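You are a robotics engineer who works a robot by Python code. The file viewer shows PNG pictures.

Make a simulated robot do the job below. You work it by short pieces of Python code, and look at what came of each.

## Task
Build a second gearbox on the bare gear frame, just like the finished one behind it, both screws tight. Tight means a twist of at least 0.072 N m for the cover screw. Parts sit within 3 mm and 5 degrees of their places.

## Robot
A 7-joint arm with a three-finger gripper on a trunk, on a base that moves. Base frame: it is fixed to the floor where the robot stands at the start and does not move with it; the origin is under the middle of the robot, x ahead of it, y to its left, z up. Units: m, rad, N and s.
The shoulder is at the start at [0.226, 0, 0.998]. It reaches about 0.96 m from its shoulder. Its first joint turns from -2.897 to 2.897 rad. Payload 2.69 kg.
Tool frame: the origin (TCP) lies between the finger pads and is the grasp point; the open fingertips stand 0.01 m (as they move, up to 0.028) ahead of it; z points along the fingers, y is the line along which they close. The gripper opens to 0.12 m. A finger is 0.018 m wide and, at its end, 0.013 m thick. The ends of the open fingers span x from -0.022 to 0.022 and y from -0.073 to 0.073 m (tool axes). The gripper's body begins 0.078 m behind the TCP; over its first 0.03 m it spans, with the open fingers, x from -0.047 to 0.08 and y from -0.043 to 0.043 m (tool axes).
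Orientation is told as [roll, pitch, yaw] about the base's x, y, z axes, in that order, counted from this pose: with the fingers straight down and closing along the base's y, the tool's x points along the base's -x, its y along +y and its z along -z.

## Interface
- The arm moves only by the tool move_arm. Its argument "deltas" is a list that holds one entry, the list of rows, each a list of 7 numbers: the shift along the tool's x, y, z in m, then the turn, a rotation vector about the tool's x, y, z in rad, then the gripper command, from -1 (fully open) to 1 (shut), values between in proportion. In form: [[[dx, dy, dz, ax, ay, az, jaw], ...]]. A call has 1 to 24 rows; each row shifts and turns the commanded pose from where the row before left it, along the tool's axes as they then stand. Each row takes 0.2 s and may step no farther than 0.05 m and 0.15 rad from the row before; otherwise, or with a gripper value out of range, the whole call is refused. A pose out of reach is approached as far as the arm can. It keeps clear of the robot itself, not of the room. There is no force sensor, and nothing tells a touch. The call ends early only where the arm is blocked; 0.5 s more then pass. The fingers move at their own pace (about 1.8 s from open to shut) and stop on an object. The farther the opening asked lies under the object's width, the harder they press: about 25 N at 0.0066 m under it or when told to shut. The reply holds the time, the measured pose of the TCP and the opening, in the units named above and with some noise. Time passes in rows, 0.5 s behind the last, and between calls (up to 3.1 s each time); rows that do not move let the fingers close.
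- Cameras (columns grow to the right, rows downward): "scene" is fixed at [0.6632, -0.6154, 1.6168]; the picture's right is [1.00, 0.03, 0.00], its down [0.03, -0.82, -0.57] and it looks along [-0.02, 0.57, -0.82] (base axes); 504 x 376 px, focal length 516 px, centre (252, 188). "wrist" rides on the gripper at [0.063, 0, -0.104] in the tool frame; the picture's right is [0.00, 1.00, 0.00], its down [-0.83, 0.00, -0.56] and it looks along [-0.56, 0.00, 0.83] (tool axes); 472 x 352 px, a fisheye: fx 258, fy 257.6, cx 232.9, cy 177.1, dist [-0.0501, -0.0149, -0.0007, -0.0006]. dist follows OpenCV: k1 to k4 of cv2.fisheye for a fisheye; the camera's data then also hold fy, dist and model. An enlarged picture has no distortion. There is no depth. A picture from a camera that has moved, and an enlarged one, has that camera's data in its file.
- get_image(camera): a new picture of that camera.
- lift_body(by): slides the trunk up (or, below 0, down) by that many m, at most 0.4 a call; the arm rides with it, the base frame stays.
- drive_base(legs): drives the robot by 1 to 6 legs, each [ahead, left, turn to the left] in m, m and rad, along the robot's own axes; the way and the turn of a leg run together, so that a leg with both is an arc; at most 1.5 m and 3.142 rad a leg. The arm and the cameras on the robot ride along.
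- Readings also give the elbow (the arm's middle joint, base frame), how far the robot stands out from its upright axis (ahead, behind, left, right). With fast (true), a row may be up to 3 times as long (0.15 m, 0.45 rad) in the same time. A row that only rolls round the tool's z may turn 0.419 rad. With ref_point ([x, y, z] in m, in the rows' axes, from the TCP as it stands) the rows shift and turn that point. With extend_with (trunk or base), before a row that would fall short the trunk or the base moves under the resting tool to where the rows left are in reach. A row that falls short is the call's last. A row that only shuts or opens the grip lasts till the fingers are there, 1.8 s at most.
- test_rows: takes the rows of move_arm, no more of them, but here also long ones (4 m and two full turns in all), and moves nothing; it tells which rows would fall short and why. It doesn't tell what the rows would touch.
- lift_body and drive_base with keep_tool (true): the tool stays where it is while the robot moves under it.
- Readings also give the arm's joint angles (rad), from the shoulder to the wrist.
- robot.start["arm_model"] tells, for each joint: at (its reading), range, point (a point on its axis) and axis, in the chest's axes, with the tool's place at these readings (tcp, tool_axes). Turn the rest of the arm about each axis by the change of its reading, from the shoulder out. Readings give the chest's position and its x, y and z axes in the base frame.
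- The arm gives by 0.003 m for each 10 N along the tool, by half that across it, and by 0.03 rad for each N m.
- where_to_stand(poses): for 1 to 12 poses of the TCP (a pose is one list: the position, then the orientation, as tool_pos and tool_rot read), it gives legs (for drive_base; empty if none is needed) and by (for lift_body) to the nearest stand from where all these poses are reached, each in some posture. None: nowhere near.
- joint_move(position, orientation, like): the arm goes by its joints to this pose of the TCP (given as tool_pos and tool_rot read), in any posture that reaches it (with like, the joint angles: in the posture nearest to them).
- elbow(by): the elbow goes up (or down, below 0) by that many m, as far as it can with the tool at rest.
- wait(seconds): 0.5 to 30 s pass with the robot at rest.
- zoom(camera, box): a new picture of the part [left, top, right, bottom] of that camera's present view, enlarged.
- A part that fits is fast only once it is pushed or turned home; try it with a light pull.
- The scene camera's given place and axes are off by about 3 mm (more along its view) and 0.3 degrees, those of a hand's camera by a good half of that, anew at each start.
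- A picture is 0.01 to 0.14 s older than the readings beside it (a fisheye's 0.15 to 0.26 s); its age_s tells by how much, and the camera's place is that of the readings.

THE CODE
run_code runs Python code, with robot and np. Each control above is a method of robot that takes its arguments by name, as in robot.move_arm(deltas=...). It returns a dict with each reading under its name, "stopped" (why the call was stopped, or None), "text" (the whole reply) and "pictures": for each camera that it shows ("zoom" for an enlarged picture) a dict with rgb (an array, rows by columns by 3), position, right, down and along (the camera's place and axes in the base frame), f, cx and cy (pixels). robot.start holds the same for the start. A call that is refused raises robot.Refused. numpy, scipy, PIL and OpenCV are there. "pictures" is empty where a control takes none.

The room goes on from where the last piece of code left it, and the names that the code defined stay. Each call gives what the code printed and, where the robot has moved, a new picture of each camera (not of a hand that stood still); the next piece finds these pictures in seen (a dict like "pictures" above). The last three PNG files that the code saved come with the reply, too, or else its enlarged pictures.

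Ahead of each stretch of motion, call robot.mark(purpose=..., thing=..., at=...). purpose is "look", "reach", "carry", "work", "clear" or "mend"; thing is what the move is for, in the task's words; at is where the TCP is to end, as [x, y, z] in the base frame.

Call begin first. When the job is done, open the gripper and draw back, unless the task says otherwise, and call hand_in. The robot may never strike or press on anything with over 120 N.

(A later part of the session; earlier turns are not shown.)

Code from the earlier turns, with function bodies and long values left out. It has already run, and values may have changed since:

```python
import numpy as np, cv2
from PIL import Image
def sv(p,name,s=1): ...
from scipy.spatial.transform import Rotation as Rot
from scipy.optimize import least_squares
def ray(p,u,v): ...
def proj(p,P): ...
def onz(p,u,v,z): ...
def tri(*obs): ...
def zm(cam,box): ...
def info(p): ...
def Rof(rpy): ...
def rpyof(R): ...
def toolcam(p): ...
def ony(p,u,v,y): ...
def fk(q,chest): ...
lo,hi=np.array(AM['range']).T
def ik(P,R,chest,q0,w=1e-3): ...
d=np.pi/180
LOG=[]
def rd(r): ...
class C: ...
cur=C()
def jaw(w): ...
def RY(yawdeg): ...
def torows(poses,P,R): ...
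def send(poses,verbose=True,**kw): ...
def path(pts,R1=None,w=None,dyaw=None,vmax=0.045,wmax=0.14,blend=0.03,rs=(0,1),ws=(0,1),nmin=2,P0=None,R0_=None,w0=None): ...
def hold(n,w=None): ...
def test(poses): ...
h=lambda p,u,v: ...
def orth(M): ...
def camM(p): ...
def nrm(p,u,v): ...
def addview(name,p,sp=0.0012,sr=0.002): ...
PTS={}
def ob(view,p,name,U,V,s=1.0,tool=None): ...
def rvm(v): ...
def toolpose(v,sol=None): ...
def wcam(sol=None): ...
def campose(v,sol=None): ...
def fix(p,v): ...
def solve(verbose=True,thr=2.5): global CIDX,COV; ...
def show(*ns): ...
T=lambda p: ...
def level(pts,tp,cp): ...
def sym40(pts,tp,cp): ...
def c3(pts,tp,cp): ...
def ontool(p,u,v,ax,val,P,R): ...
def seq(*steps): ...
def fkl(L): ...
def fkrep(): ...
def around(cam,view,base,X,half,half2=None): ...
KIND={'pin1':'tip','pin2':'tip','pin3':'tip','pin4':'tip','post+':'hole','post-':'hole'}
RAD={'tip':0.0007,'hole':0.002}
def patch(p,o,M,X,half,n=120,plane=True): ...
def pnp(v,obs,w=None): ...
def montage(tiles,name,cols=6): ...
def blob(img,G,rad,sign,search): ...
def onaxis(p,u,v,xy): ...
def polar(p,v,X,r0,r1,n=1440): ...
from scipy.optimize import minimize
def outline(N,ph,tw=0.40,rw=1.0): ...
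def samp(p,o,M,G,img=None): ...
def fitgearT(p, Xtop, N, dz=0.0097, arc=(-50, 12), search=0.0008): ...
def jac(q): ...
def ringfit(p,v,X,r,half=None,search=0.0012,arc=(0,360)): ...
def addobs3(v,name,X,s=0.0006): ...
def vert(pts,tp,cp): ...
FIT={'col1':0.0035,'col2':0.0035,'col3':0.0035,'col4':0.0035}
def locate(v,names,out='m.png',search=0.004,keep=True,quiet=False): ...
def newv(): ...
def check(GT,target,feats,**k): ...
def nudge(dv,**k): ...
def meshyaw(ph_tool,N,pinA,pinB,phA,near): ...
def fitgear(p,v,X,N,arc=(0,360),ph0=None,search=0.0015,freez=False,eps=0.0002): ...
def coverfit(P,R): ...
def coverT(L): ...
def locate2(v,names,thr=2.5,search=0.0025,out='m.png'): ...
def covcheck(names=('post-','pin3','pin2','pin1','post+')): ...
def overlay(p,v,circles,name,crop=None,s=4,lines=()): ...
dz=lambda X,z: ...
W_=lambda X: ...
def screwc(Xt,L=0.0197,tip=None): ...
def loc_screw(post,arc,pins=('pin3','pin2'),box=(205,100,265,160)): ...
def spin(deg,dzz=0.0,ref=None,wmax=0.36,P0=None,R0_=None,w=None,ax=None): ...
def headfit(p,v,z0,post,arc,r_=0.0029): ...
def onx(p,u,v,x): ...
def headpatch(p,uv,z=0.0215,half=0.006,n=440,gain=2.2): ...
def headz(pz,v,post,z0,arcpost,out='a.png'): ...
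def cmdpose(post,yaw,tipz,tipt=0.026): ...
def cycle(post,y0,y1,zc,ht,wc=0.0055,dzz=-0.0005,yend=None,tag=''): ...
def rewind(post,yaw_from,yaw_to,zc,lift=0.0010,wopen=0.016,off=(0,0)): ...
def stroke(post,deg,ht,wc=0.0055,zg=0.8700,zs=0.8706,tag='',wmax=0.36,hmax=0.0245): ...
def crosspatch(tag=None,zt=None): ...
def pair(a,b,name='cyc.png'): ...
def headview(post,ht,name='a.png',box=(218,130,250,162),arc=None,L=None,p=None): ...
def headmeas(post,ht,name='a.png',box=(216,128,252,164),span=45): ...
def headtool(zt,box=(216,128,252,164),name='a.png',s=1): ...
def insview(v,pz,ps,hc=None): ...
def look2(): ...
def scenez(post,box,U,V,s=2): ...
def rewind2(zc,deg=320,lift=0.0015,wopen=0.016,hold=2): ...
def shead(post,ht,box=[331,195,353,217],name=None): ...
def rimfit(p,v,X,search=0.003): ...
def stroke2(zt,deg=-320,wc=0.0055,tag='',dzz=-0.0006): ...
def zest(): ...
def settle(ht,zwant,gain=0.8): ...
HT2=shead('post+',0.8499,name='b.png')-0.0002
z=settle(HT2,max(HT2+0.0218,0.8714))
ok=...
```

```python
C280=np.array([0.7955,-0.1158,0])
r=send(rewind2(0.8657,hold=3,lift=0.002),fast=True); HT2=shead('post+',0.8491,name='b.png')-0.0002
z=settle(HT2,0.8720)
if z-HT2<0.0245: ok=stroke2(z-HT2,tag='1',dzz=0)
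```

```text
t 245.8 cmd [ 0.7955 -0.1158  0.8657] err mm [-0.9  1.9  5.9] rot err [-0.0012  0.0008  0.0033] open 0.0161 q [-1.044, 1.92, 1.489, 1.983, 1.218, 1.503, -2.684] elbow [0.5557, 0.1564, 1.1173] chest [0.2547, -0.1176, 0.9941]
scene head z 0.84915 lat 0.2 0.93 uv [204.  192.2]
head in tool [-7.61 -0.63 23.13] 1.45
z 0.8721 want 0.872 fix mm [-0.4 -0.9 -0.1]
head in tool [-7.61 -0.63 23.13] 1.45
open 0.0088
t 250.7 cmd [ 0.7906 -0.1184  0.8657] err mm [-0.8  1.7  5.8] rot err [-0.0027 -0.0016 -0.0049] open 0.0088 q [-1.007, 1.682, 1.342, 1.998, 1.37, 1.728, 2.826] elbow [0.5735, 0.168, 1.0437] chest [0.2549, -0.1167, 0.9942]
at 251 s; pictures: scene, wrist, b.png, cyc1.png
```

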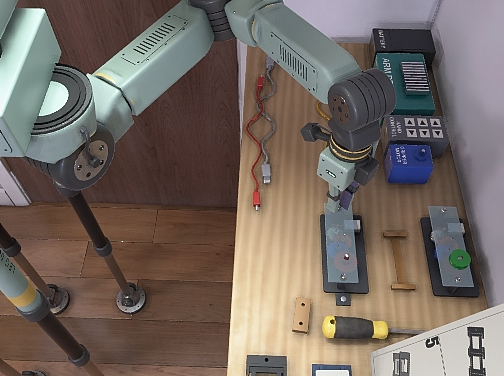

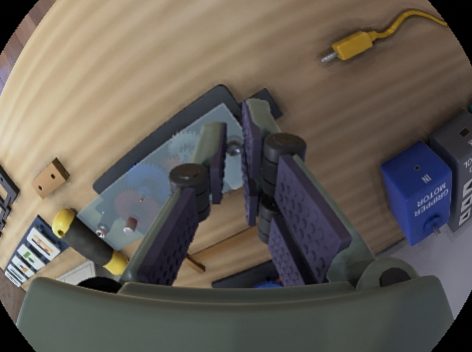

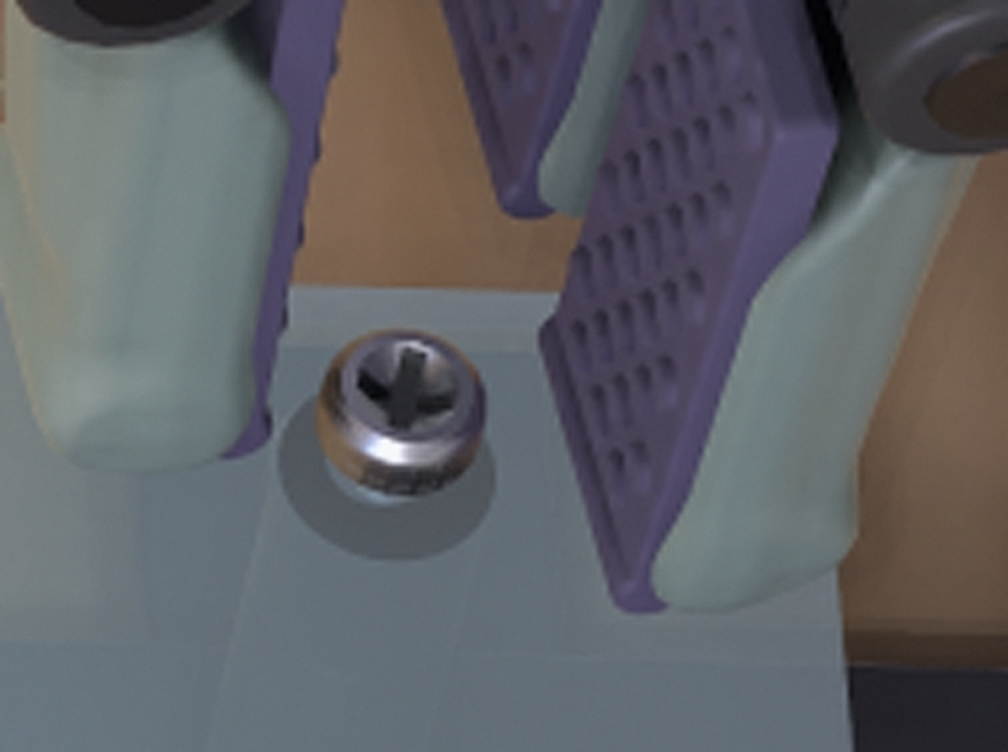

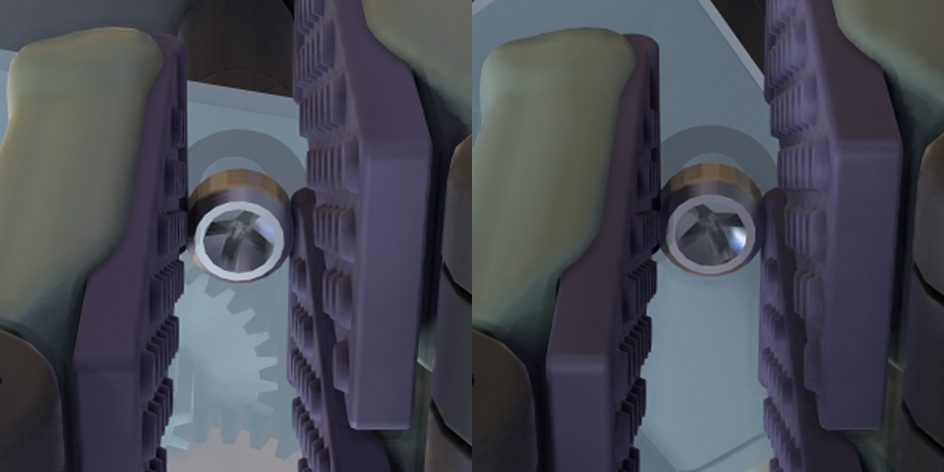

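```python
z,ang,t=headmeas('post+',0.8483,'c.png',span=45)
ps=zm('scene',[331,195,353,217]); sv(ps,'b.png',2)
```

```text
yaw -40.1 head z 0.84819 lat 0.05 scores 0.92 1.48 cross 65.0 halfw 12.0 head in tool [-6.2 -0.1 22.7]
at 251 s; pictures: c.png, b.png
```

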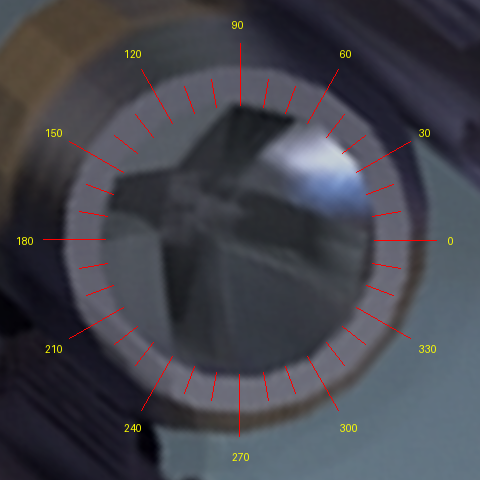

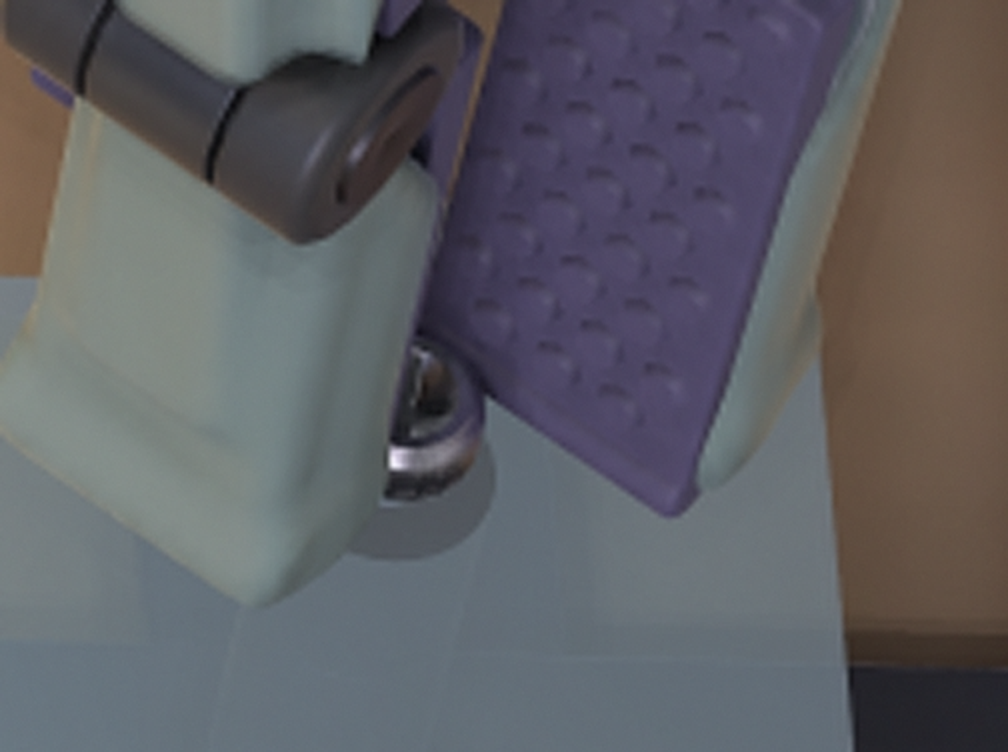

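```python
robot.mark(purpose='work',thing='cover screw 2',at=[0.7937,-0.125,0.872])
s=[(cur.P+[0,0,0.001],cur.R,0.016),(cur.P+[0,0,0.002],cur.R,0.016)]
sp=spin(105,-0.0012,P0=s[-1][0],R0_=cur.R,w=0.016); s+=sp; s+=[(s[-1][0]+[0,0,-0.0008],s[-1][1],0.016)]*4
r=send(s,fast=True)
z=settle(0.8482,0.8718)
hc,pz=headtool(z-0.8482,name='chk.png')
if -0.0085<hc[0]<-0.0052:
    r=send([(cur.P,cur.R,0.0035)]); 
    if 0.007<r['opening']<0.0098:
        z0,a0,t0=headmeas('post+',0.8482,None)
        s=spin(-80,0,wmax=0.25); r=send(s+[s[-1]]*3,fast=True)
        z1,a1,t1=headmeas('post+',0.8482,None)
        W=Image.new('RGB',(960,480)); W.paste(t0,(0,0)); W.paste(t1,(480,0)); W.save('c.png')
```

```text
t 253.6 cmd [ 0.7925 -0.1292  0.8657] err mm [-0.6  3.2  6.7] rot err [-0.0014  0.0017  0.0065] open 0.0164 q [-1.007, 1.843, 1.443, 1.99, 1.271, 1.574, 1.005] elbow [0.569, 0.1608, 1.0958] chest [0.2548, -0.1164, 0.9942]
head in tool [-5.38 -0.79 23.85] 1.5
z 0.8721 want 0.8718 fix mm [ 0.  -1.6 -0.3]
z now 0.8723
head in tool [-6.16 -0.37 24.06] 1.45
t 255.3 cmd [ 0.7925 -0.1304  0.8655] err mm [-2.2  3.2  7.3] rot err [0.0004 0.0009 0.0065] open 0.0084 q [-1.004, 1.845, 1.443, 1.991, 1.272, 1.573, 1.0] elbow [0.568, 0.1526, 1.0991] chest [0.2549, -0.1166, 0.9942]
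yaw 65.4 head z 0.84835 lat 0.01 scores 0.9 1.34 cross 71.0 halfw 15.5 head in tool [-7.3 -0.1 23.6]
t 257.6 cmd [ 0.7891 -0.1222  0.8655] err mm [-0.8  2.7  6. ] rot err [ 0.0041 -0.0001  0.0018] open 0.0084 q [-1.005, 1.714, 1.361, 2.002, 1.354, 1.702, 2.379] elbow [0.5715, 0.1647, 1.0518] chest [0.255, -0.1165, 0.9942]
yaw -14.8 head z 0.84821 lat 0.02 scores 0.9 1.49 cross 76.5 halfw 17.0 head in tool [-6.  -0.1 22.9]
at 258 s; pictures: scene, wrist, chk.png, c.png
```

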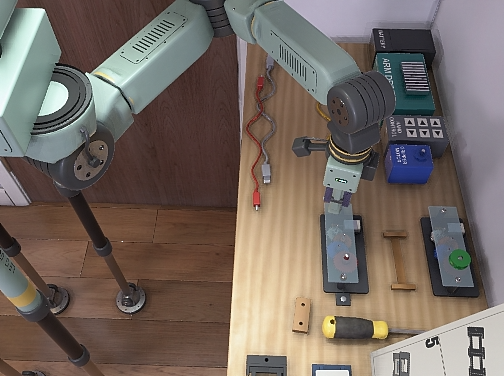

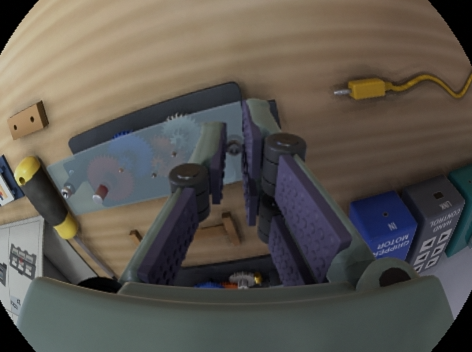

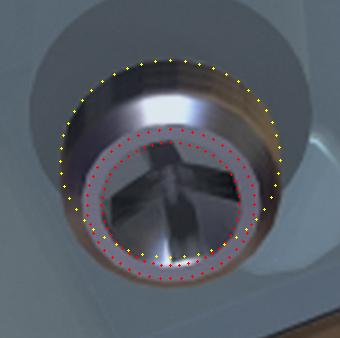

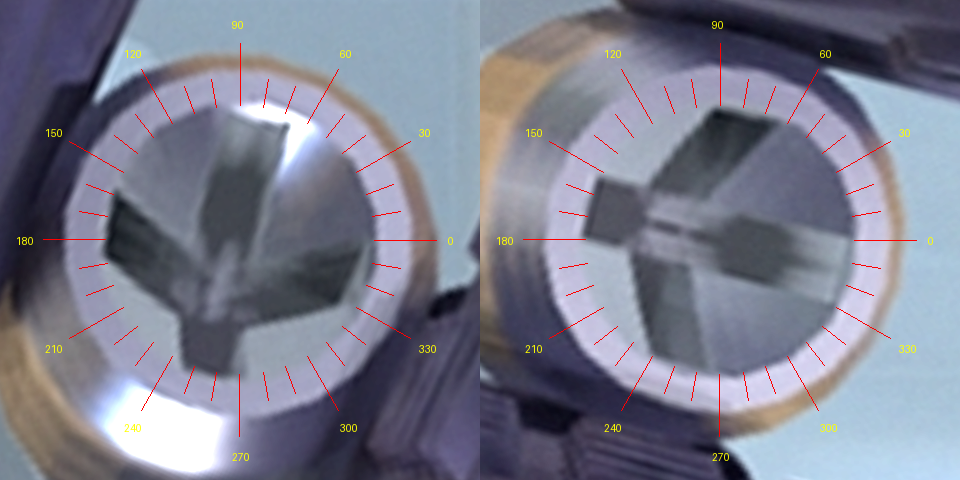

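```python
print(robot.start['arm_model'])
print(LOG[-1]['text'])
pd=zm('scene',[315,295,435,376]); sv(pd,'a.png',2)
```

```text
{'at': [-0.19618, 1.98095, 0.90775, 2.04413, 0.86795, 1.897, 1.03062], 'range': [[-2.86234, 2.86234], [-1.15192, 2.16421], [-2.56563, 2.56563], [0.03491, 2.56563], [-2.86234, 2.86234], [-2.00713, 2.00713], [-3.00197, 3.00197]], 'point': [[0.1, 0.0, 0.1], [0.1, 0.0, 0.0], [0.1971, 0.0193, 0.0431], [0.4207, 0.0354, 0.1635], [0.3914, -0.0657, 0.222], [0.2721, -0.2646, 0.3005], [0.2721, -0.2646, 0.2305]], 'axis': [[0.0, 0.0, -1.0], [0.1949, -0.9808, 0.0], [0.8995, 0.1788, 0.3987], [0.4282, -0.5424, -0.7228], [-0.4875, -0.8121, 0.3206], [0.8574, -0.5147, -0.0001], [-0.0002, -0.0001, -1.0]], 'slides': [False, False, False, False, False, False, False], 'tcp': [0.2721, -0.2646, 0.0651], 'tool_axes': [[-1.0, 0.0004, 0.0002], [0.0004, 1.0, -0.0001], [-0.0002, -0.0001, -1.0]]}
t: 257.6
tool_pos: [0.7883, -0.1195, 0.8715]
tool_rot: [0.004, 0.001, -0.26]
opening: 0.0084
joint angles: [-1.005, 1.714, 1.361, 2.002, 1.354, 1.702, 2.379]
elbow: [0.5715, 0.1647, 1.0518]
joints allow a turn about the tool's z of: [0.524, -5.411]
trunk travel left (down, up): [-0.571, 0.043]
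robot x, y, heading: [0.1261, -0.1197, 0.003]
stands out: [0.709, 0.306, 0.346, 0.306]
chest position: [0.255, -0.1165, 0.9942]
chest axes: [[1.0, 0.0043, 0.0002], [-0.0043, 1.0, -0.0001], [-0.0002, 0.0001, 1.0]]
at 258 s; pictures: a.png
```

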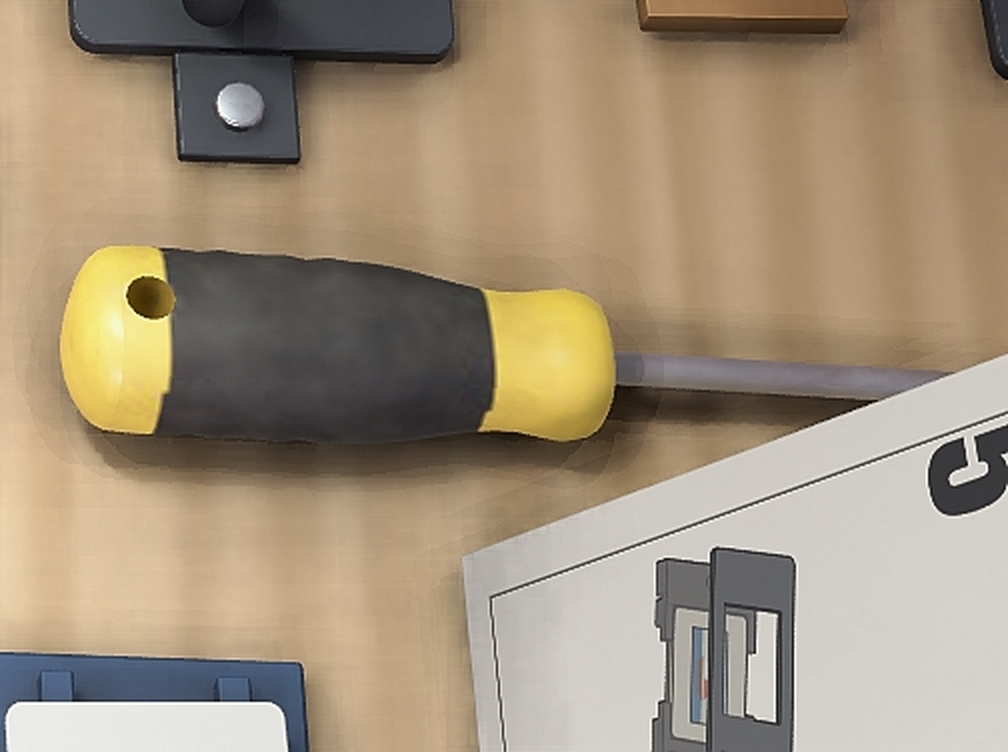

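```python
pS=fix(pd,'S')
for u,v0,v1,z in [(130,247,434,0.8177),(300,258,440,0.817),(480,289,432,0.8155),(570,290,441,0.815),(620,352,386,0.8145),(880,368,399,0.813)]:
    c=onz(pS,u/2,(v0+v1)/4,z); dist=np.linalg.norm(c-pS['position']); o,d0=ray(pS,u/2,v0/2); o,d1=ray(pS,u/2,v1/2)
    print(u,c,'dia',round(np.arccos(d0@d1)*dist*1e3,1))
print('butt',onz(pS,61/2,336/2,0.8177))
PIT=15
Rg=Rof([0,-PIT*d,0]); Pg=np.array([0.802,-0.327,0.8352])
aT=Rg.T@np.array([1,0,0.]); tipT=Rg.T@(np.array([0.975,-0.327,0.817])-Pg); print('axis',aT,'tip',tipT)
def usepose(post,az,dzz=0.0,aT_=None,tipT_=None):
    """driver upright over the post, the wrist lying toward azimuth az"""
    a=aT if aT_ is None else aT_; t=tipT if tipT_ is None else tipT_
    zt=np.array([0,0,1.]); e1=zt-(zt@a)*a; e1/=np.linalg.norm(e1); A=np.c_[a,e1,np.cross(a,e1)]
    w1=-np.array([np.cos(az*d),np.sin(az*d),0]); dn=np.array([0,0,-1.]); B=np.c_[dn,w1,np.cross(dn,w1)]
    R=B@A.T; return np.r_[PTS[post][:2],0.8481+dzz]-R@t,R
chest=np.array([0.255,-0.1165,0.9942]); q=np.array(LOG[-1]['joint angles'])
def simpath(poses,q,verbose=True):
    P,R=fk(q,chest)[:2]
    for Pn,Rn in poses:
        rv=Rot.from_matrix(R.T@Rn).as_rotvec()
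        for f in np.linspace(0,1,9)[1:]: q,e=ik(P+(Pn-P)*f,R@rvm(rv*f),chest,q)
        P,R=Pn,Rn; print(Pn.round(3),q.round(2),'err',round(e,4),'elbow',fk(q,chest)[2].round(2),'wrist',(Pn-0.2354*Rn[:,2]).round(2))
    return q
route=[(Pg+[0,0,0.06],Rg),(Pg,Rg),(Pg+[-0.01,0.02,0.12],Rg),usepose('post-',165,0.03),usepose('post-',165),usepose('post-',130),usepose('post-',95),usepose('post-',95,0.03),usepose('post+',165,0.03),usepose('post+',165),usepose('post+',130),usepose('post+',95),(Pg+[-0.01,0.02,0.12],Rg),(Pg,Rg)]
simpath(route,q)
print(robot.test_rows(deltas=[torows([(P,R,0.03) for P,R in route],cur.P,cur.R)])['text'])
```

```text
130 [ 0.7726 -0.3291  0.8177] dia 34.0
300 [ 0.8046 -0.3294  0.817 ] dia 33.1
480 [ 0.8386 -0.33    0.8155] dia 26.0
570 [ 0.8555 -0.3302  0.815 ] dia 27.5
620 [ 0.8649 -0.3304  0.8145] dia 6.2
880 [ 0.9139 -0.3311  0.813 ] dia 5.6
butt [ 0.7597 -0.3286  0.8177]
axis [-0.9659  0.      0.2588] tip [-0.1624  0.      0.0624]
[ 0.802 -0.327  0.895] [-0.53  1.85  1.41  1.97  1.51  1.58  1.68] err 0.0 elbow [0.67 0.03 1.1 ] wrist [ 0.74 -0.33  1.12]
[ 0.802 -0.327  0.835] [-0.52  1.78  1.52  2.01  1.62  1.5   1.64] err 0.0 elbow [0.68 0.03 1.07] wrist [ 0.74 -0.33  1.06]
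[ 0.792 -0.307  0.955] [-0.59  1.92  1.29  1.95  1.4   1.65  1.73] err 0.0 elbow [0.65 0.04 1.13] wrist [ 0.73 -0.31  1.18]
[ 0.777 -0.249  1.051] [-0.67  1.28  0.88  2.57  2.5   1.82 -1.  ] err 0.0233 elbow [0.65 0.08 0.91] wrist [ 0.56 -0.19  1.11]
[ 0.777 -0.249  1.021] [-0.31  0.88  0.63  2.57  2.86  1.98 -0.53] err 0.0354 elbow [ 0.64 -0.05  0.79] wrist [ 0.56 -0.19  1.08]
[ 0.783 -0.24   1.021] [ 0.2   0.67 -0.38  2.48  2.22  2.01  0.16] err 0.0 elbow [ 0.6  -0.15  0.73] wrist [ 0.64 -0.07  1.08]
[ 0.793 -0.236  1.021] [-0.06  0.77 -0.22  2.03  1.59  2.01  0.37] err 0.0 elbow [ 0.63 -0.09  0.76] wrist [ 0.77 -0.01  1.08]
[ 0.793 -0.236  1.051] [-0.07  0.85 -0.21  2.    1.58  2.01  0.31] err 0.0 elbow [ 0.65 -0.09  0.78] wrist [ 0.77 -0.01  1.11]
[ 0.777 -0.117  1.051] [-0.44  0.83  0.12  2.57  2.42  2.01 -0.25] err 0.0262 elbow [0.62 0.   0.78] wrist [ 0.56 -0.06  1.11]
[ 0.777 -0.117  1.021] [-0.28  0.72 -0.02  2.57  2.5   2.01 -0.09] err 0.0378 elbow [ 0.61 -0.04  0.75] wrist [ 0.56 -0.06  1.08]
[ 0.783 -0.108  1.021] [-0.26  0.69 -0.33  2.34  1.83  2.01  0.19] err 0.0 elbow [ 0.6  -0.04  0.74] wrist [0.64 0.07 1.08]
[ 0.793 -0.104  1.021] [-0.51  0.83 -0.02  1.85  1.3   2.01  0.46] err 0.0 elbow [0.61 0.02 0.78] wrist [0.77 0.12 1.08]
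[ 0.792 -0.307  0.955] [-0.45  1.59  1.07  1.95  1.64  2.01  1.71] err 0.0 elbow [0.69 0.01 1.02] wrist [ 0.73 -0.31  1.18]
[ 0.802 -0.327  0.835] [-0.47  1.43  1.29  2.01  1.86  1.86  1.7 ] err 0.0 elbow [0.69 0.01 0.95] wrist [ 0.74 -0.33  1.06]
would fall short: row 4, 5, 6, 9, 10, 11 (row 4: joint 4 at its end (1 is at the shoulder); short by 0.021 m and 0.576 rad; another posture of the arm reaches the last pose; with extend_with the robot looks for a place from which the rows are in reach)
at 258 s; pictures: scene, wrist
```

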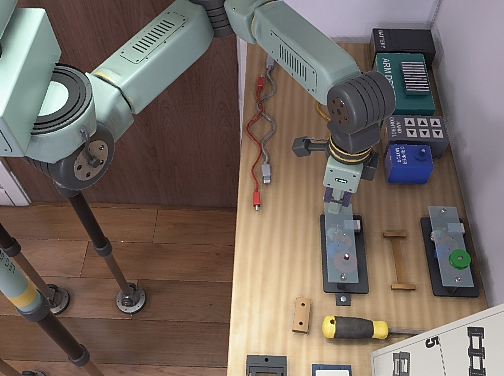

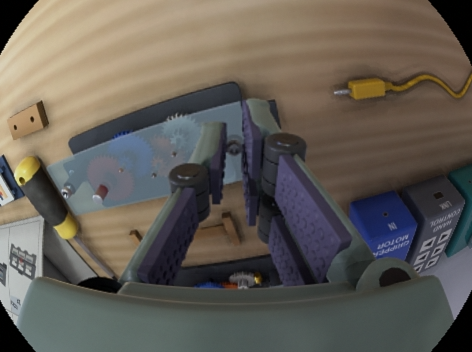

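```python
def iksw(P,R,chest,psi,q0):
    S=chest+[0.1,0,0]; W=P-0.2354*R[:,2]; u=(W-S); L=np.linalg.norm(u); u/=L; up=np.array([0,0,1.])-u[2]*u; up/=np.linalg.norm(up); lf=np.cross(up,u)
    E=(S+W)/2+np.sqrt(max(0,0.3617**2-L*L/4))*(np.cos(psi*d)*up+np.sin(psi*d)*lf)
    def r(q):
        p,Rq,e=fk(q,chest); return np.r_[p-P,0.3*Rot.from_matrix(Rq@R.T).as_rotvec(),0.1*(e-E),1e-4*(q-q0)]
    s=least_squares(r,q0); return s.x,np.linalg.norm(s.fun[:6]),E
q0=np.array([-0.6,1.85,1.4,2.0,1.5,1.5,1.6])
for back in (0,0.2):
  ch=chest-[back,0,0]
  for post in ('post-','post+'):
    for az in ((60,75,90,105,120,135) if back==0 else (100,120,140,160,180,200)):
        P,R=usepose(post,az); out=[]
        for psi in (55,75,95):
            best=None
            for q5,q6,q7 in [(1.5,1,0),(-1.5,1,0),(1.5,-1,0),(0,1,2)]:
                q,e,E=iksw(P,R,ch,psi,np.r_[q0[:4],q5,q6,q7]); q[[4,6]]=(q[[4,6]]+np.pi)%(2*np.pi)-np.pi
                if e<2e-3 and q[5]>0: best=q; break
            if best is not None: out.append(f"{psi}:{best.round(1)} m{np.minimum(best-lo,hi-best).min():.2f} E{E.round(2)}")
        print(back,post,az,' | '.join(out))
```

```text
0 post- 60 55:[-0.8  2.1  1.9  1.5 -0.3  1.5  1.8] m0.07 E[0.59 0.1  1.16] | 75:[-0.9  1.9  1.7  1.5 -0.   1.5  1.6] m0.30 E[0.6  0.13 1.09] | 95:[-0.9  1.6  1.4  1.5  0.2  1.5  1.4] m0.49 E[0.61 0.14 1.02]
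0 post- 75 55:[-1.   2.1  1.9  1.7 -0.4  1.2  1.8] m0.02 E[0.54 0.13 1.18] | 75:[-1.1  1.9  1.6  1.7 -0.1  1.2  1.6] m0.29 E[0.55 0.17 1.1 ] | 95:[-1.1  1.6  1.4  1.7  0.3  1.2  1.3] m0.55 E[0.56 0.18 1.02]
0 post- 90 55:[-1.2  2.2  1.8  2.  -0.5  0.9  1.8] m-0.02 E[0.49 0.15 1.2 ] | 75:[-1.2  1.9  1.6  2.  -0.1  0.9  1.5] m0.27 E[0.5  0.2  1.11] | 95:[-1.2  1.6  1.4  2.   0.4  0.9  1.1] m0.56 E[0.51 0.21 1.01]
0 post- 105 55:[-1.4  2.2  1.7  2.2 -0.6  0.6  1.9] m-0.05 E[0.44 0.16 1.21] | 75:[-1.4  1.9  1.5  2.2 -0.   0.5  1.4] m0.26 E[0.45 0.21 1.11] | 95:[-1.3  1.6  1.3  2.2  0.6  0.6  0.8] m0.40 E[0.47 0.23 1.01]
0 post- 120 55:[-1.5  2.2  1.5  2.4 -1.   0.3  2.2] m-0.06 E[0.41 0.17 1.22] | 75:[-1.5  1.9  1.4  2.4  0.4  0.2  0.9] m0.20 E[0.42 0.22 1.12] | 95:[-1.4  1.6  1.3  2.4  1.2  0.4  0.1] m0.20 E[0.45 0.23 1.01]
0 post- 135 75:[-1.5  1.9  1.3  2.5  2.3  0.3 -1.2] m0.03 E[0.42 0.22 1.12] | 95:[-1.4  1.6  1.2  2.5  2.   0.6 -0.7] m0.03 E[0.45 0.23 1.01]
0 post+ 60 55:[-1.   2.1  2.   1.4 -0.2  1.8  1.9] m0.11 E[0.56 0.13 1.15] | 75:[-1.   1.8  1.7  1.4 -0.   1.8  1.7] m0.23 E[0.56 0.16 1.09] | 95:[-1.   1.6  1.4  1.4  0.2  1.8  1.5] m0.21 E[0.57 0.17 1.02]
0 post+ 75 55:[-1.2  2.1  1.9  1.6 -0.3  1.5  1.9] m0.06 E[0.51 0.16 1.17] | 75:[-1.2  1.9  1.6  1.6 -0.   1.5  1.6] m0.30 E[0.51 0.2  1.1 ] | 95:[-1.2  1.6  1.4  1.6  0.2  1.5  1.4] m0.49 E[0.51 0.21 1.02]
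0 post+ 90 55:[-1.4  2.2  1.8  1.8 -0.4  1.3  1.8] m0.01 E[0.45 0.18 1.18] | 75:[-1.4  1.9  1.6  1.8 -0.1  1.2  1.6] m0.28 E[0.45 0.22 1.1 ] | 95:[-1.4  1.6  1.4  1.8  0.3  1.2  1.3] m0.55 E[0.46 0.23 1.02]
0 post+ 105 55:[-1.6  2.2  1.7  2.  -0.5  1.   1.9] m-0.02 E[0.39 0.18 1.2 ] | 75:[-1.6  1.9  1.5  2.  -0.1  0.9  1.5] m0.27 E[0.39 0.22 1.11] | 95:[-1.5  1.6  1.4  2.   0.4  0.9  1.1] m0.56 E[0.4  0.24 1.01]
0 post+ 120 55:[-1.7  2.2  1.6  2.2 -0.6  0.7  1.9] m-0.05 E[0.34 0.17 1.21] | 75:[-1.7  1.9  1.5  2.2 -0.   0.6  1.4] m0.26 E[0.34 0.22 1.12] | 95:[-1.7  1.6  1.3  2.2  0.6  0.7  0.9] m0.36 E[0.35 0.24 1.01]
0 post+ 135 55:[-1.9  2.2  1.5  2.4 -0.9  0.4  2.1] m-0.07 E[0.3  0.16 1.22] | 75:[-1.8  1.9  1.4  2.4  0.2  0.2  1. ] m0.16 E[0.3  0.22 1.12] | 95:[-1.8  1.6  1.3  2.4  1.1  0.5  0.3] m0.16 E[0.32 0.24 1.01]
0.2 post- 100 55:[-0.8  2.1  2.   1.3 -0.4  1.   1.7] m0.11 E[0.41 0.09 1.15] | 75:[-0.8  1.8  1.7  1.3 -0.   0.9  1.4] m0.32 E[0.41 0.12 1.09] | 95:[-0.8  1.6  1.4  1.3  0.4  1.   1.2] m0.53 E[0.42 0.13 1.02]
0.2 post- 120 55:[-1.   2.1  1.9  1.7 -0.6  0.5  1.8] m0.03 E[0.36 0.12 1.18] | 75:[-1.   1.9  1.6  1.7  0.2  0.4  1.2] m0.29 E[0.37 0.16 1.1 ] | 95:[-1.   1.6  1.4  1.7  0.9  0.5  0.7] m0.55 E[0.38 0.16 1.02]
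0.2 post- 140 55:[-1.   2.2  1.8  2.  -2.7  0.1 -2.6] m-0.02 E[0.34 0.12 1.2 ] | 75:[-1.1  1.9  1.6  2.   2.1  0.2 -0.9] m0.27 E[0.35 0.16 1.11] | 95:[-1.   1.6  1.4  2.   2.   0.5 -0.5] m0.56 E[0.37 0.17 1.01]
0.2 post- 160 55:[-0.9  2.2  1.7  2.1  2.7  0.6 -1.9] m-0.04 E[0.36 0.1  1.2 ] | 75:[-1.   1.9  1.5  2.1  2.6  0.8 -1.5] m0.26 E[0.38 0.14 1.11] | 95:[-0.9  1.6  1.3  2.1  2.5  1.  -1.1] m0.33 E[0.4  0.15 1.01]
0.2 post- 180 55:[-0.7  2.2  1.7  2.1  2.5  1.1 -1.9] m-0.04 E[0.4  0.05 1.2 ] | 75:[-0.7  1.9  1.5  2.1  2.6  1.3 -1.6] m0.26 E[0.43 0.09 1.11] | 95:[-0.7  1.6  1.3  2.1  2.7  1.5 -1.4] m0.15 E[0.45 0.09 1.01]
0.2 post- 200 55:[-0.5  2.2  1.8  1.9  2.3  1.5 -1.9] m-0.01 E[ 0.44 -0.02  1.19] | 75:[-0.5  1.9  1.6  1.9  2.6  1.7 -1.7] m0.27 E[0.47 0.01 1.11] | 95:[-0.5  1.6  1.4  1.9  2.8  1.9 -1.5] m0.05 E[0.49 0.01 1.01]
0.2 post+ 100 55:[-0.9  2.   2.   1.1 -0.4  1.3  1.7] m0.16 E[0.39 0.12 1.13] | 75:[-0.9  1.8  1.7  1.1 -0.   1.2  1.5] m0.34 E[0.39 0.14 1.08] | 95:[-0.9  1.6  1.4  1.1  0.3  1.3  1.3] m0.52 E[0.4  0.15 1.02]
0.2 post+ 120 55:[-1.1  2.1  1.9  1.6 -0.5  0.8  1.7] m0.06 E[0.33 0.15 1.17] | 75:[-1.2  1.9  1.6  1.6  0.   0.7  1.4] m0.30 E[0.32 0.19 1.1 ] | 95:[-1.2  1.6  1.4  1.6  0.5  0.8  1. ] m0.54 E[0.33 0.2  1.02]
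0.2 post+ 140 55:[-1.2  2.2  1.8  1.9 -0.9  0.3  2. ] m-0.00 E[0.28 0.16 1.19] | 75:[-1.3  1.9  1.6  1.9  0.6  0.2  0.7] m0.28 E[0.29 0.2  1.11] | 95:[-1.3  1.6  1.4  1.9  1.3  0.4  0.2] m0.55 E[0.3  0.21 1.02]
0.2 post+ 160 55:[-1.3  2.2  1.7  2.1  2.9  0.3 -2. ] m-0.09 E[0.28 0.15 1.2 ] | 75:[-1.3  1.9  1.5  2.1  2.5  0.5 -1.3] m0.26 E[0.29 0.2  1.11] | 95:[-1.2  1.6  1.3  2.1  2.3  0.7 -0.9] m0.48 E[0.31 0.21 1.01]
0.2 post+ 180 55:[-1.1  2.2  1.7  2.2  2.6  0.9 -1.9] m-0.05 E[0.32 0.13 1.21] | 75:[-1.1  1.9  1.5  2.2  2.6  1.  -1.6] m0.26 E[0.34 0.17 1.11] | 95:[-1.1  1.6  1.3  2.2  2.6  1.2 -1.3] m0.24 E[0.36 0.18 1.01]
0.2 post+ 200 55:[-0.8  2.2  1.7  2.1  2.4  1.3 -1.9] m-0.03 E[0.38 0.08 1.2 ] | 75:[-0.9  1.9  1.5  2.1  2.6  1.5 -1.7] m0.27 E[0.4  0.12 1.11] | 95:[-0.8  1.6  1.3  2.1  2.8  1.7 -1.4] m0.11 E[0.43 0.12 1.01]
at 258 s; pictures: none, as the robot has not moved
```

```python
pp=zm('scene',[310,40,370,85]); sv(pp,'a.png',2)
pm=zm('scene',[435,235,485,275]); sv(pm,'b.png',2)
print(KIND,RAD,FIT)
```

```text
{'pin1': 'tip', 'pin2': 'tip', 'pin3': 'tip', 'pin4': 'tip', 'post+': 'hole', 'post-': 'hole', 'rivet-': 'rivet'} {'tip': 0.0007, 'hole': 0.00225, 'rivet': 0.0045} {'col1': 0.0035, 'col2': 0.0035, 'col3': 0.0035, 'col4': 0.0035}
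at 258 s; pictures: a.png, b.png
```

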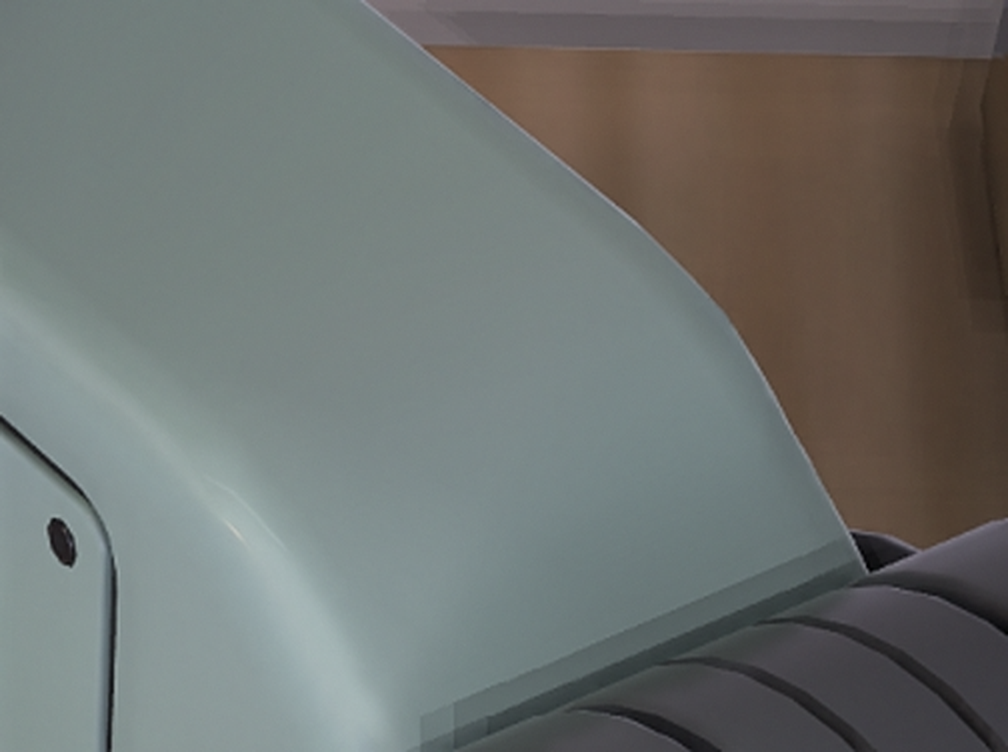

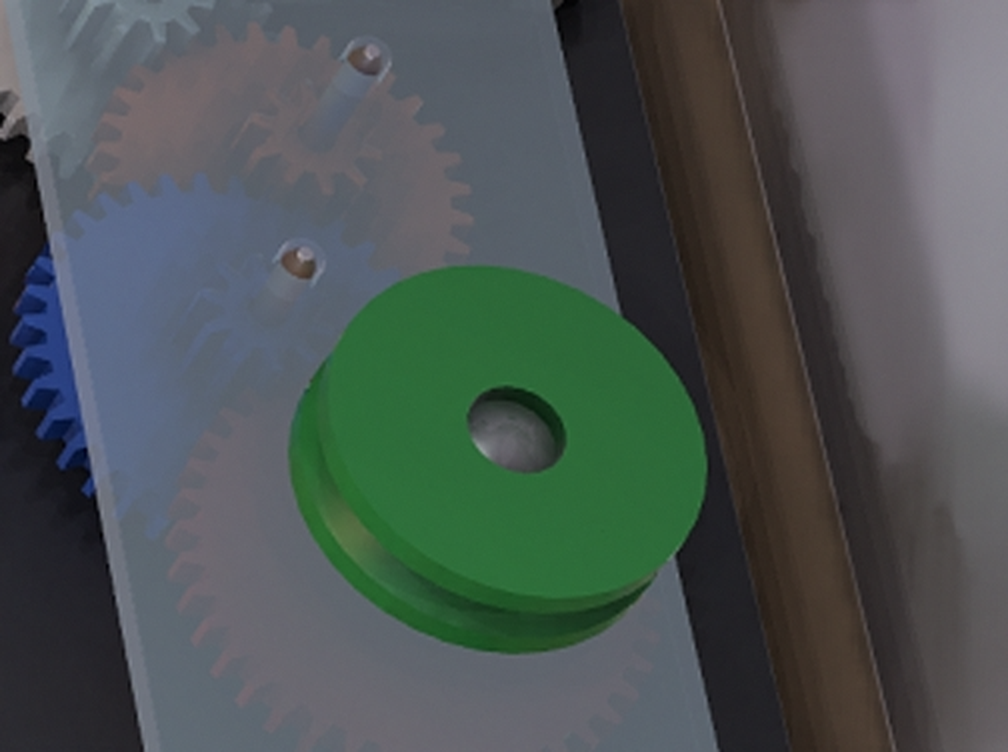

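```python
S0=robot.get_image(camera='scene')['pictures']['scene']; pS=fix(S0,'S')
Xp=onz(pS,683/2,119/2,0.8116); print('pulley',Xp,'plug',onz(pS,323,62,0.81))
cur.P=cur.P+np.array([-0.0015,0.0025,0.0050]); CO=np.zeros(3)
robot.mark(purpose='clear',thing='cover screw 2',at=[0.788,-0.12,0.89])
R90=RY(90); Hv=np.r_[Xp[:2],0.830+0.040]
s0=[(cur.P+[0,0,0.001],cur.R,0.018)]
s=s0+path([cur.P+[0,0,0.04],[0.825,0.25,0.925],Hv+[0,0,0.025],Hv],R1=R90,w=0.046,P0=s0[0][0],w0=0.018,vmax=0.046,blend=0.035,rs=(0.08,0.8),ws=(0.1,0.6))
s+= [s[-1]]*3
robot.mark(purpose='reach',thing='green pulley',at=[float(Xp[0]),float(Xp[1]),0.830])
test(s)
r=send(s); fkrep()
v=newv(); base=robot.get_image(camera='wrist')['pictures']['wrist']; addview(v,base); vp=v
pw=around('wrist',v,base,Xp,50); sv(pw,'a.png',2); pp=zm('scene',[310,40,370,85]); sv(pp,'b.png',2)
```

```text
pulley [0.8309 0.2989 0.8116] plug [0.7887 0.2911 0.81  ]
24 every row is in reach
t 263.0 cmd [0.8309 0.2989 0.87  ] err mm [-1.3  0.8  0.8] rot err [-0.004   0.002   0.0012] open 0.0456 q [-1.3, 1.756, 1.525, 1.15, 1.415, 1.688, 1.712] elbow [0.4789, 0.2135, 1.058] chest [0.2555, -0.1169, 0.9919]
fk [0.831  0.2991 0.8715] fk-cmd [0.1 0.2 1.5] [-0.0045  0.0001 -0.0004]
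at 263 s; pictures: scene, wrist, a.png, b.png
```

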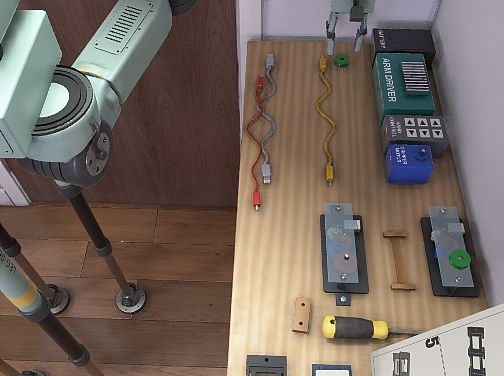

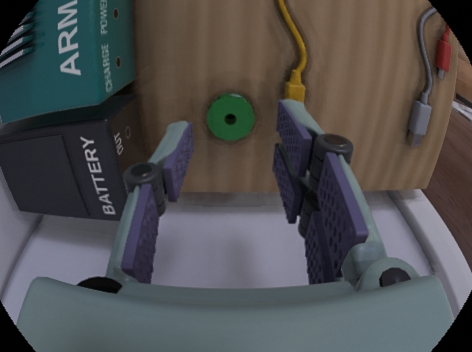

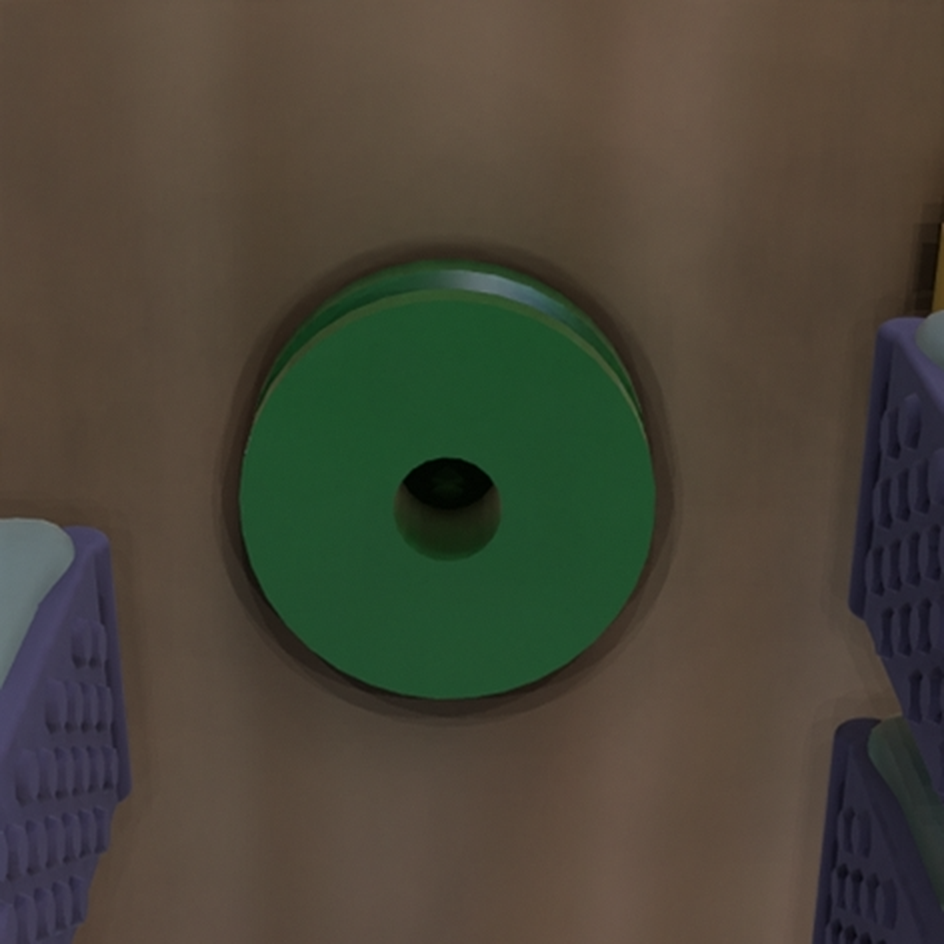

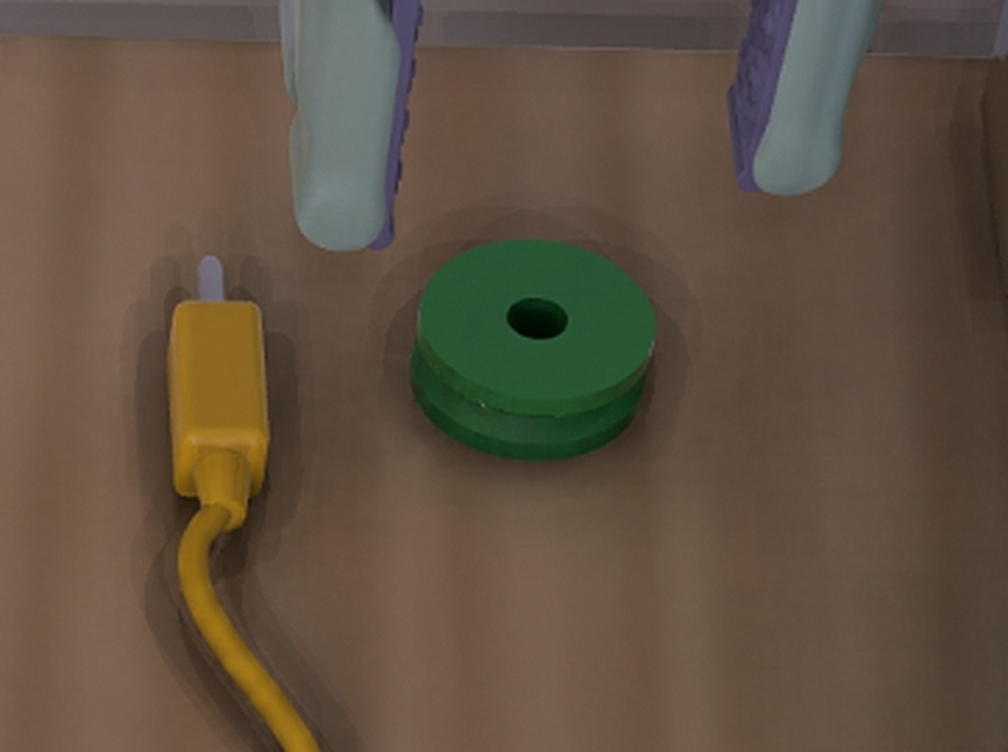

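```python
pW=fix(pw,vp); pS=fix(pp,'S'); P,R=toolpose(vp); print('tool',P)
print(tri((pW,447/2,509/2),(pS,537/2,318/2)))
for z in (0.8104,0.8116,0.8124):
    c=onz(pW,447/2,509/2,z); l=onz(pW,241/2,495/2,z); rr=onz(pW,655/2,495/2,z); print(z,c,'in tool',R.T@(c-P),'dia',np.linalg.norm(l-rr).round(4),'bore',np.linalg.norm(onz(pW,393/2,509/2,z)-onz(pW,501/2,509/2,z)).round(4))
    c=onz(pS,537/2,318/2,z); print('   scene',c,np.linalg.norm(onz(pS,420/2,315/2,z)-onz(pS,655/2,323/2,z)).round(4),'plug right side',onz(pS,268/2,430/2,0.809))
print('height from scene',onaxis(pS,535/2,459/2,onz(pS,538/2,398/2,0.8116)[:2]))
```

```text
tool [0.8305 0.2978 0.8708]
(array([0.8323, 0.2989, 0.8128]), [0.0005, 0.0005])
0.8104 [0.8328 0.2997 0.8104] in tool [-0.0021 -0.0024  0.0603] dia 0.0318 bore 0.0083
   scene [0.8323 0.3018 0.8104] 0.0319 plug right side [0.7948 0.2801 0.809 ]
0.8116 [0.8328 0.2992 0.8116] in tool [-0.0016 -0.0024  0.0591] dia 0.0316 bore 0.0083
   scene [0.8321 0.3004 0.8116] 0.0319 plug right side [0.7948 0.2801 0.809 ]
0.8124 [0.8328 0.2989 0.8124] in tool [-0.0013 -0.0024  0.0584] dia 0.0314 bore 0.0082
   scene [0.8319 0.2995 0.8124] 0.0319 plug right side [0.7948 0.2801 0.809 ]
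height from scene (np.float64(0.8009334952938552), np.float64(0.001090853895621722))
at 263 s; pictures: none, as the robot has not moved
```

```python
Pg1=cur.P+[0.0022,0.0012,-0.0410]
s=seq(dict(pts=[cur.P+[0.0022,0.0012,-0.015],Pg1],w=0.041,vmax=0.016,ws=(0,0.4)),('hold',2))
r=send(s); fkrep()
pp=zm('scene',[310,40,370,85]); sv(pp,'b.png',1.5)
if abs(r['tool_pos'][2]-0.830)<0.002:
    r=send([(cur.P,cur.R,0.022),(cur.P,cur.R,0.022)]); fkrep()
pw=zm('wrist',[183,85,283,185]); sv(pw,'a.png',2); pp=zm('scene',[310,40,370,85]); sv(pp,'c.png',1.5)
```

```text
t 264.3 cmd [0.8331 0.3001 0.829 ] err mm [0.5 0.7 0.8] rot err [-0.002  -0.      0.0012] open 0.0409 q [-1.302, 1.702, 1.562, 1.166, 1.452, 1.63, 1.705] elbow [0.4833, 0.217, 1.0378] chest [0.2555, -0.117, 0.9919]
fk [0.834  0.3019 0.8295] fk-cmd [0.9 1.8 0.5] [-0.0015 -0.0006  0.002 ]
t 265.3 cmd [0.8331 0.3001 0.829 ] err mm [0.4 0.7 0.9] rot err [-0.002  -0.      0.0012] open 0.0311 q [-1.302, 1.702, 1.562, 1.168, 1.452, 1.63, 1.705] elbow [0.4822, 0.2174, 1.0386] chest [0.2555, -0.117, 0.9919]
fk [0.8341 0.3012 0.8294] fk-cmd [1.  1.1 0.4] [-0.0014 -0.0002  0.    ]
at 265 s; pictures: scene, wrist, b.png, a.png, c.png
```

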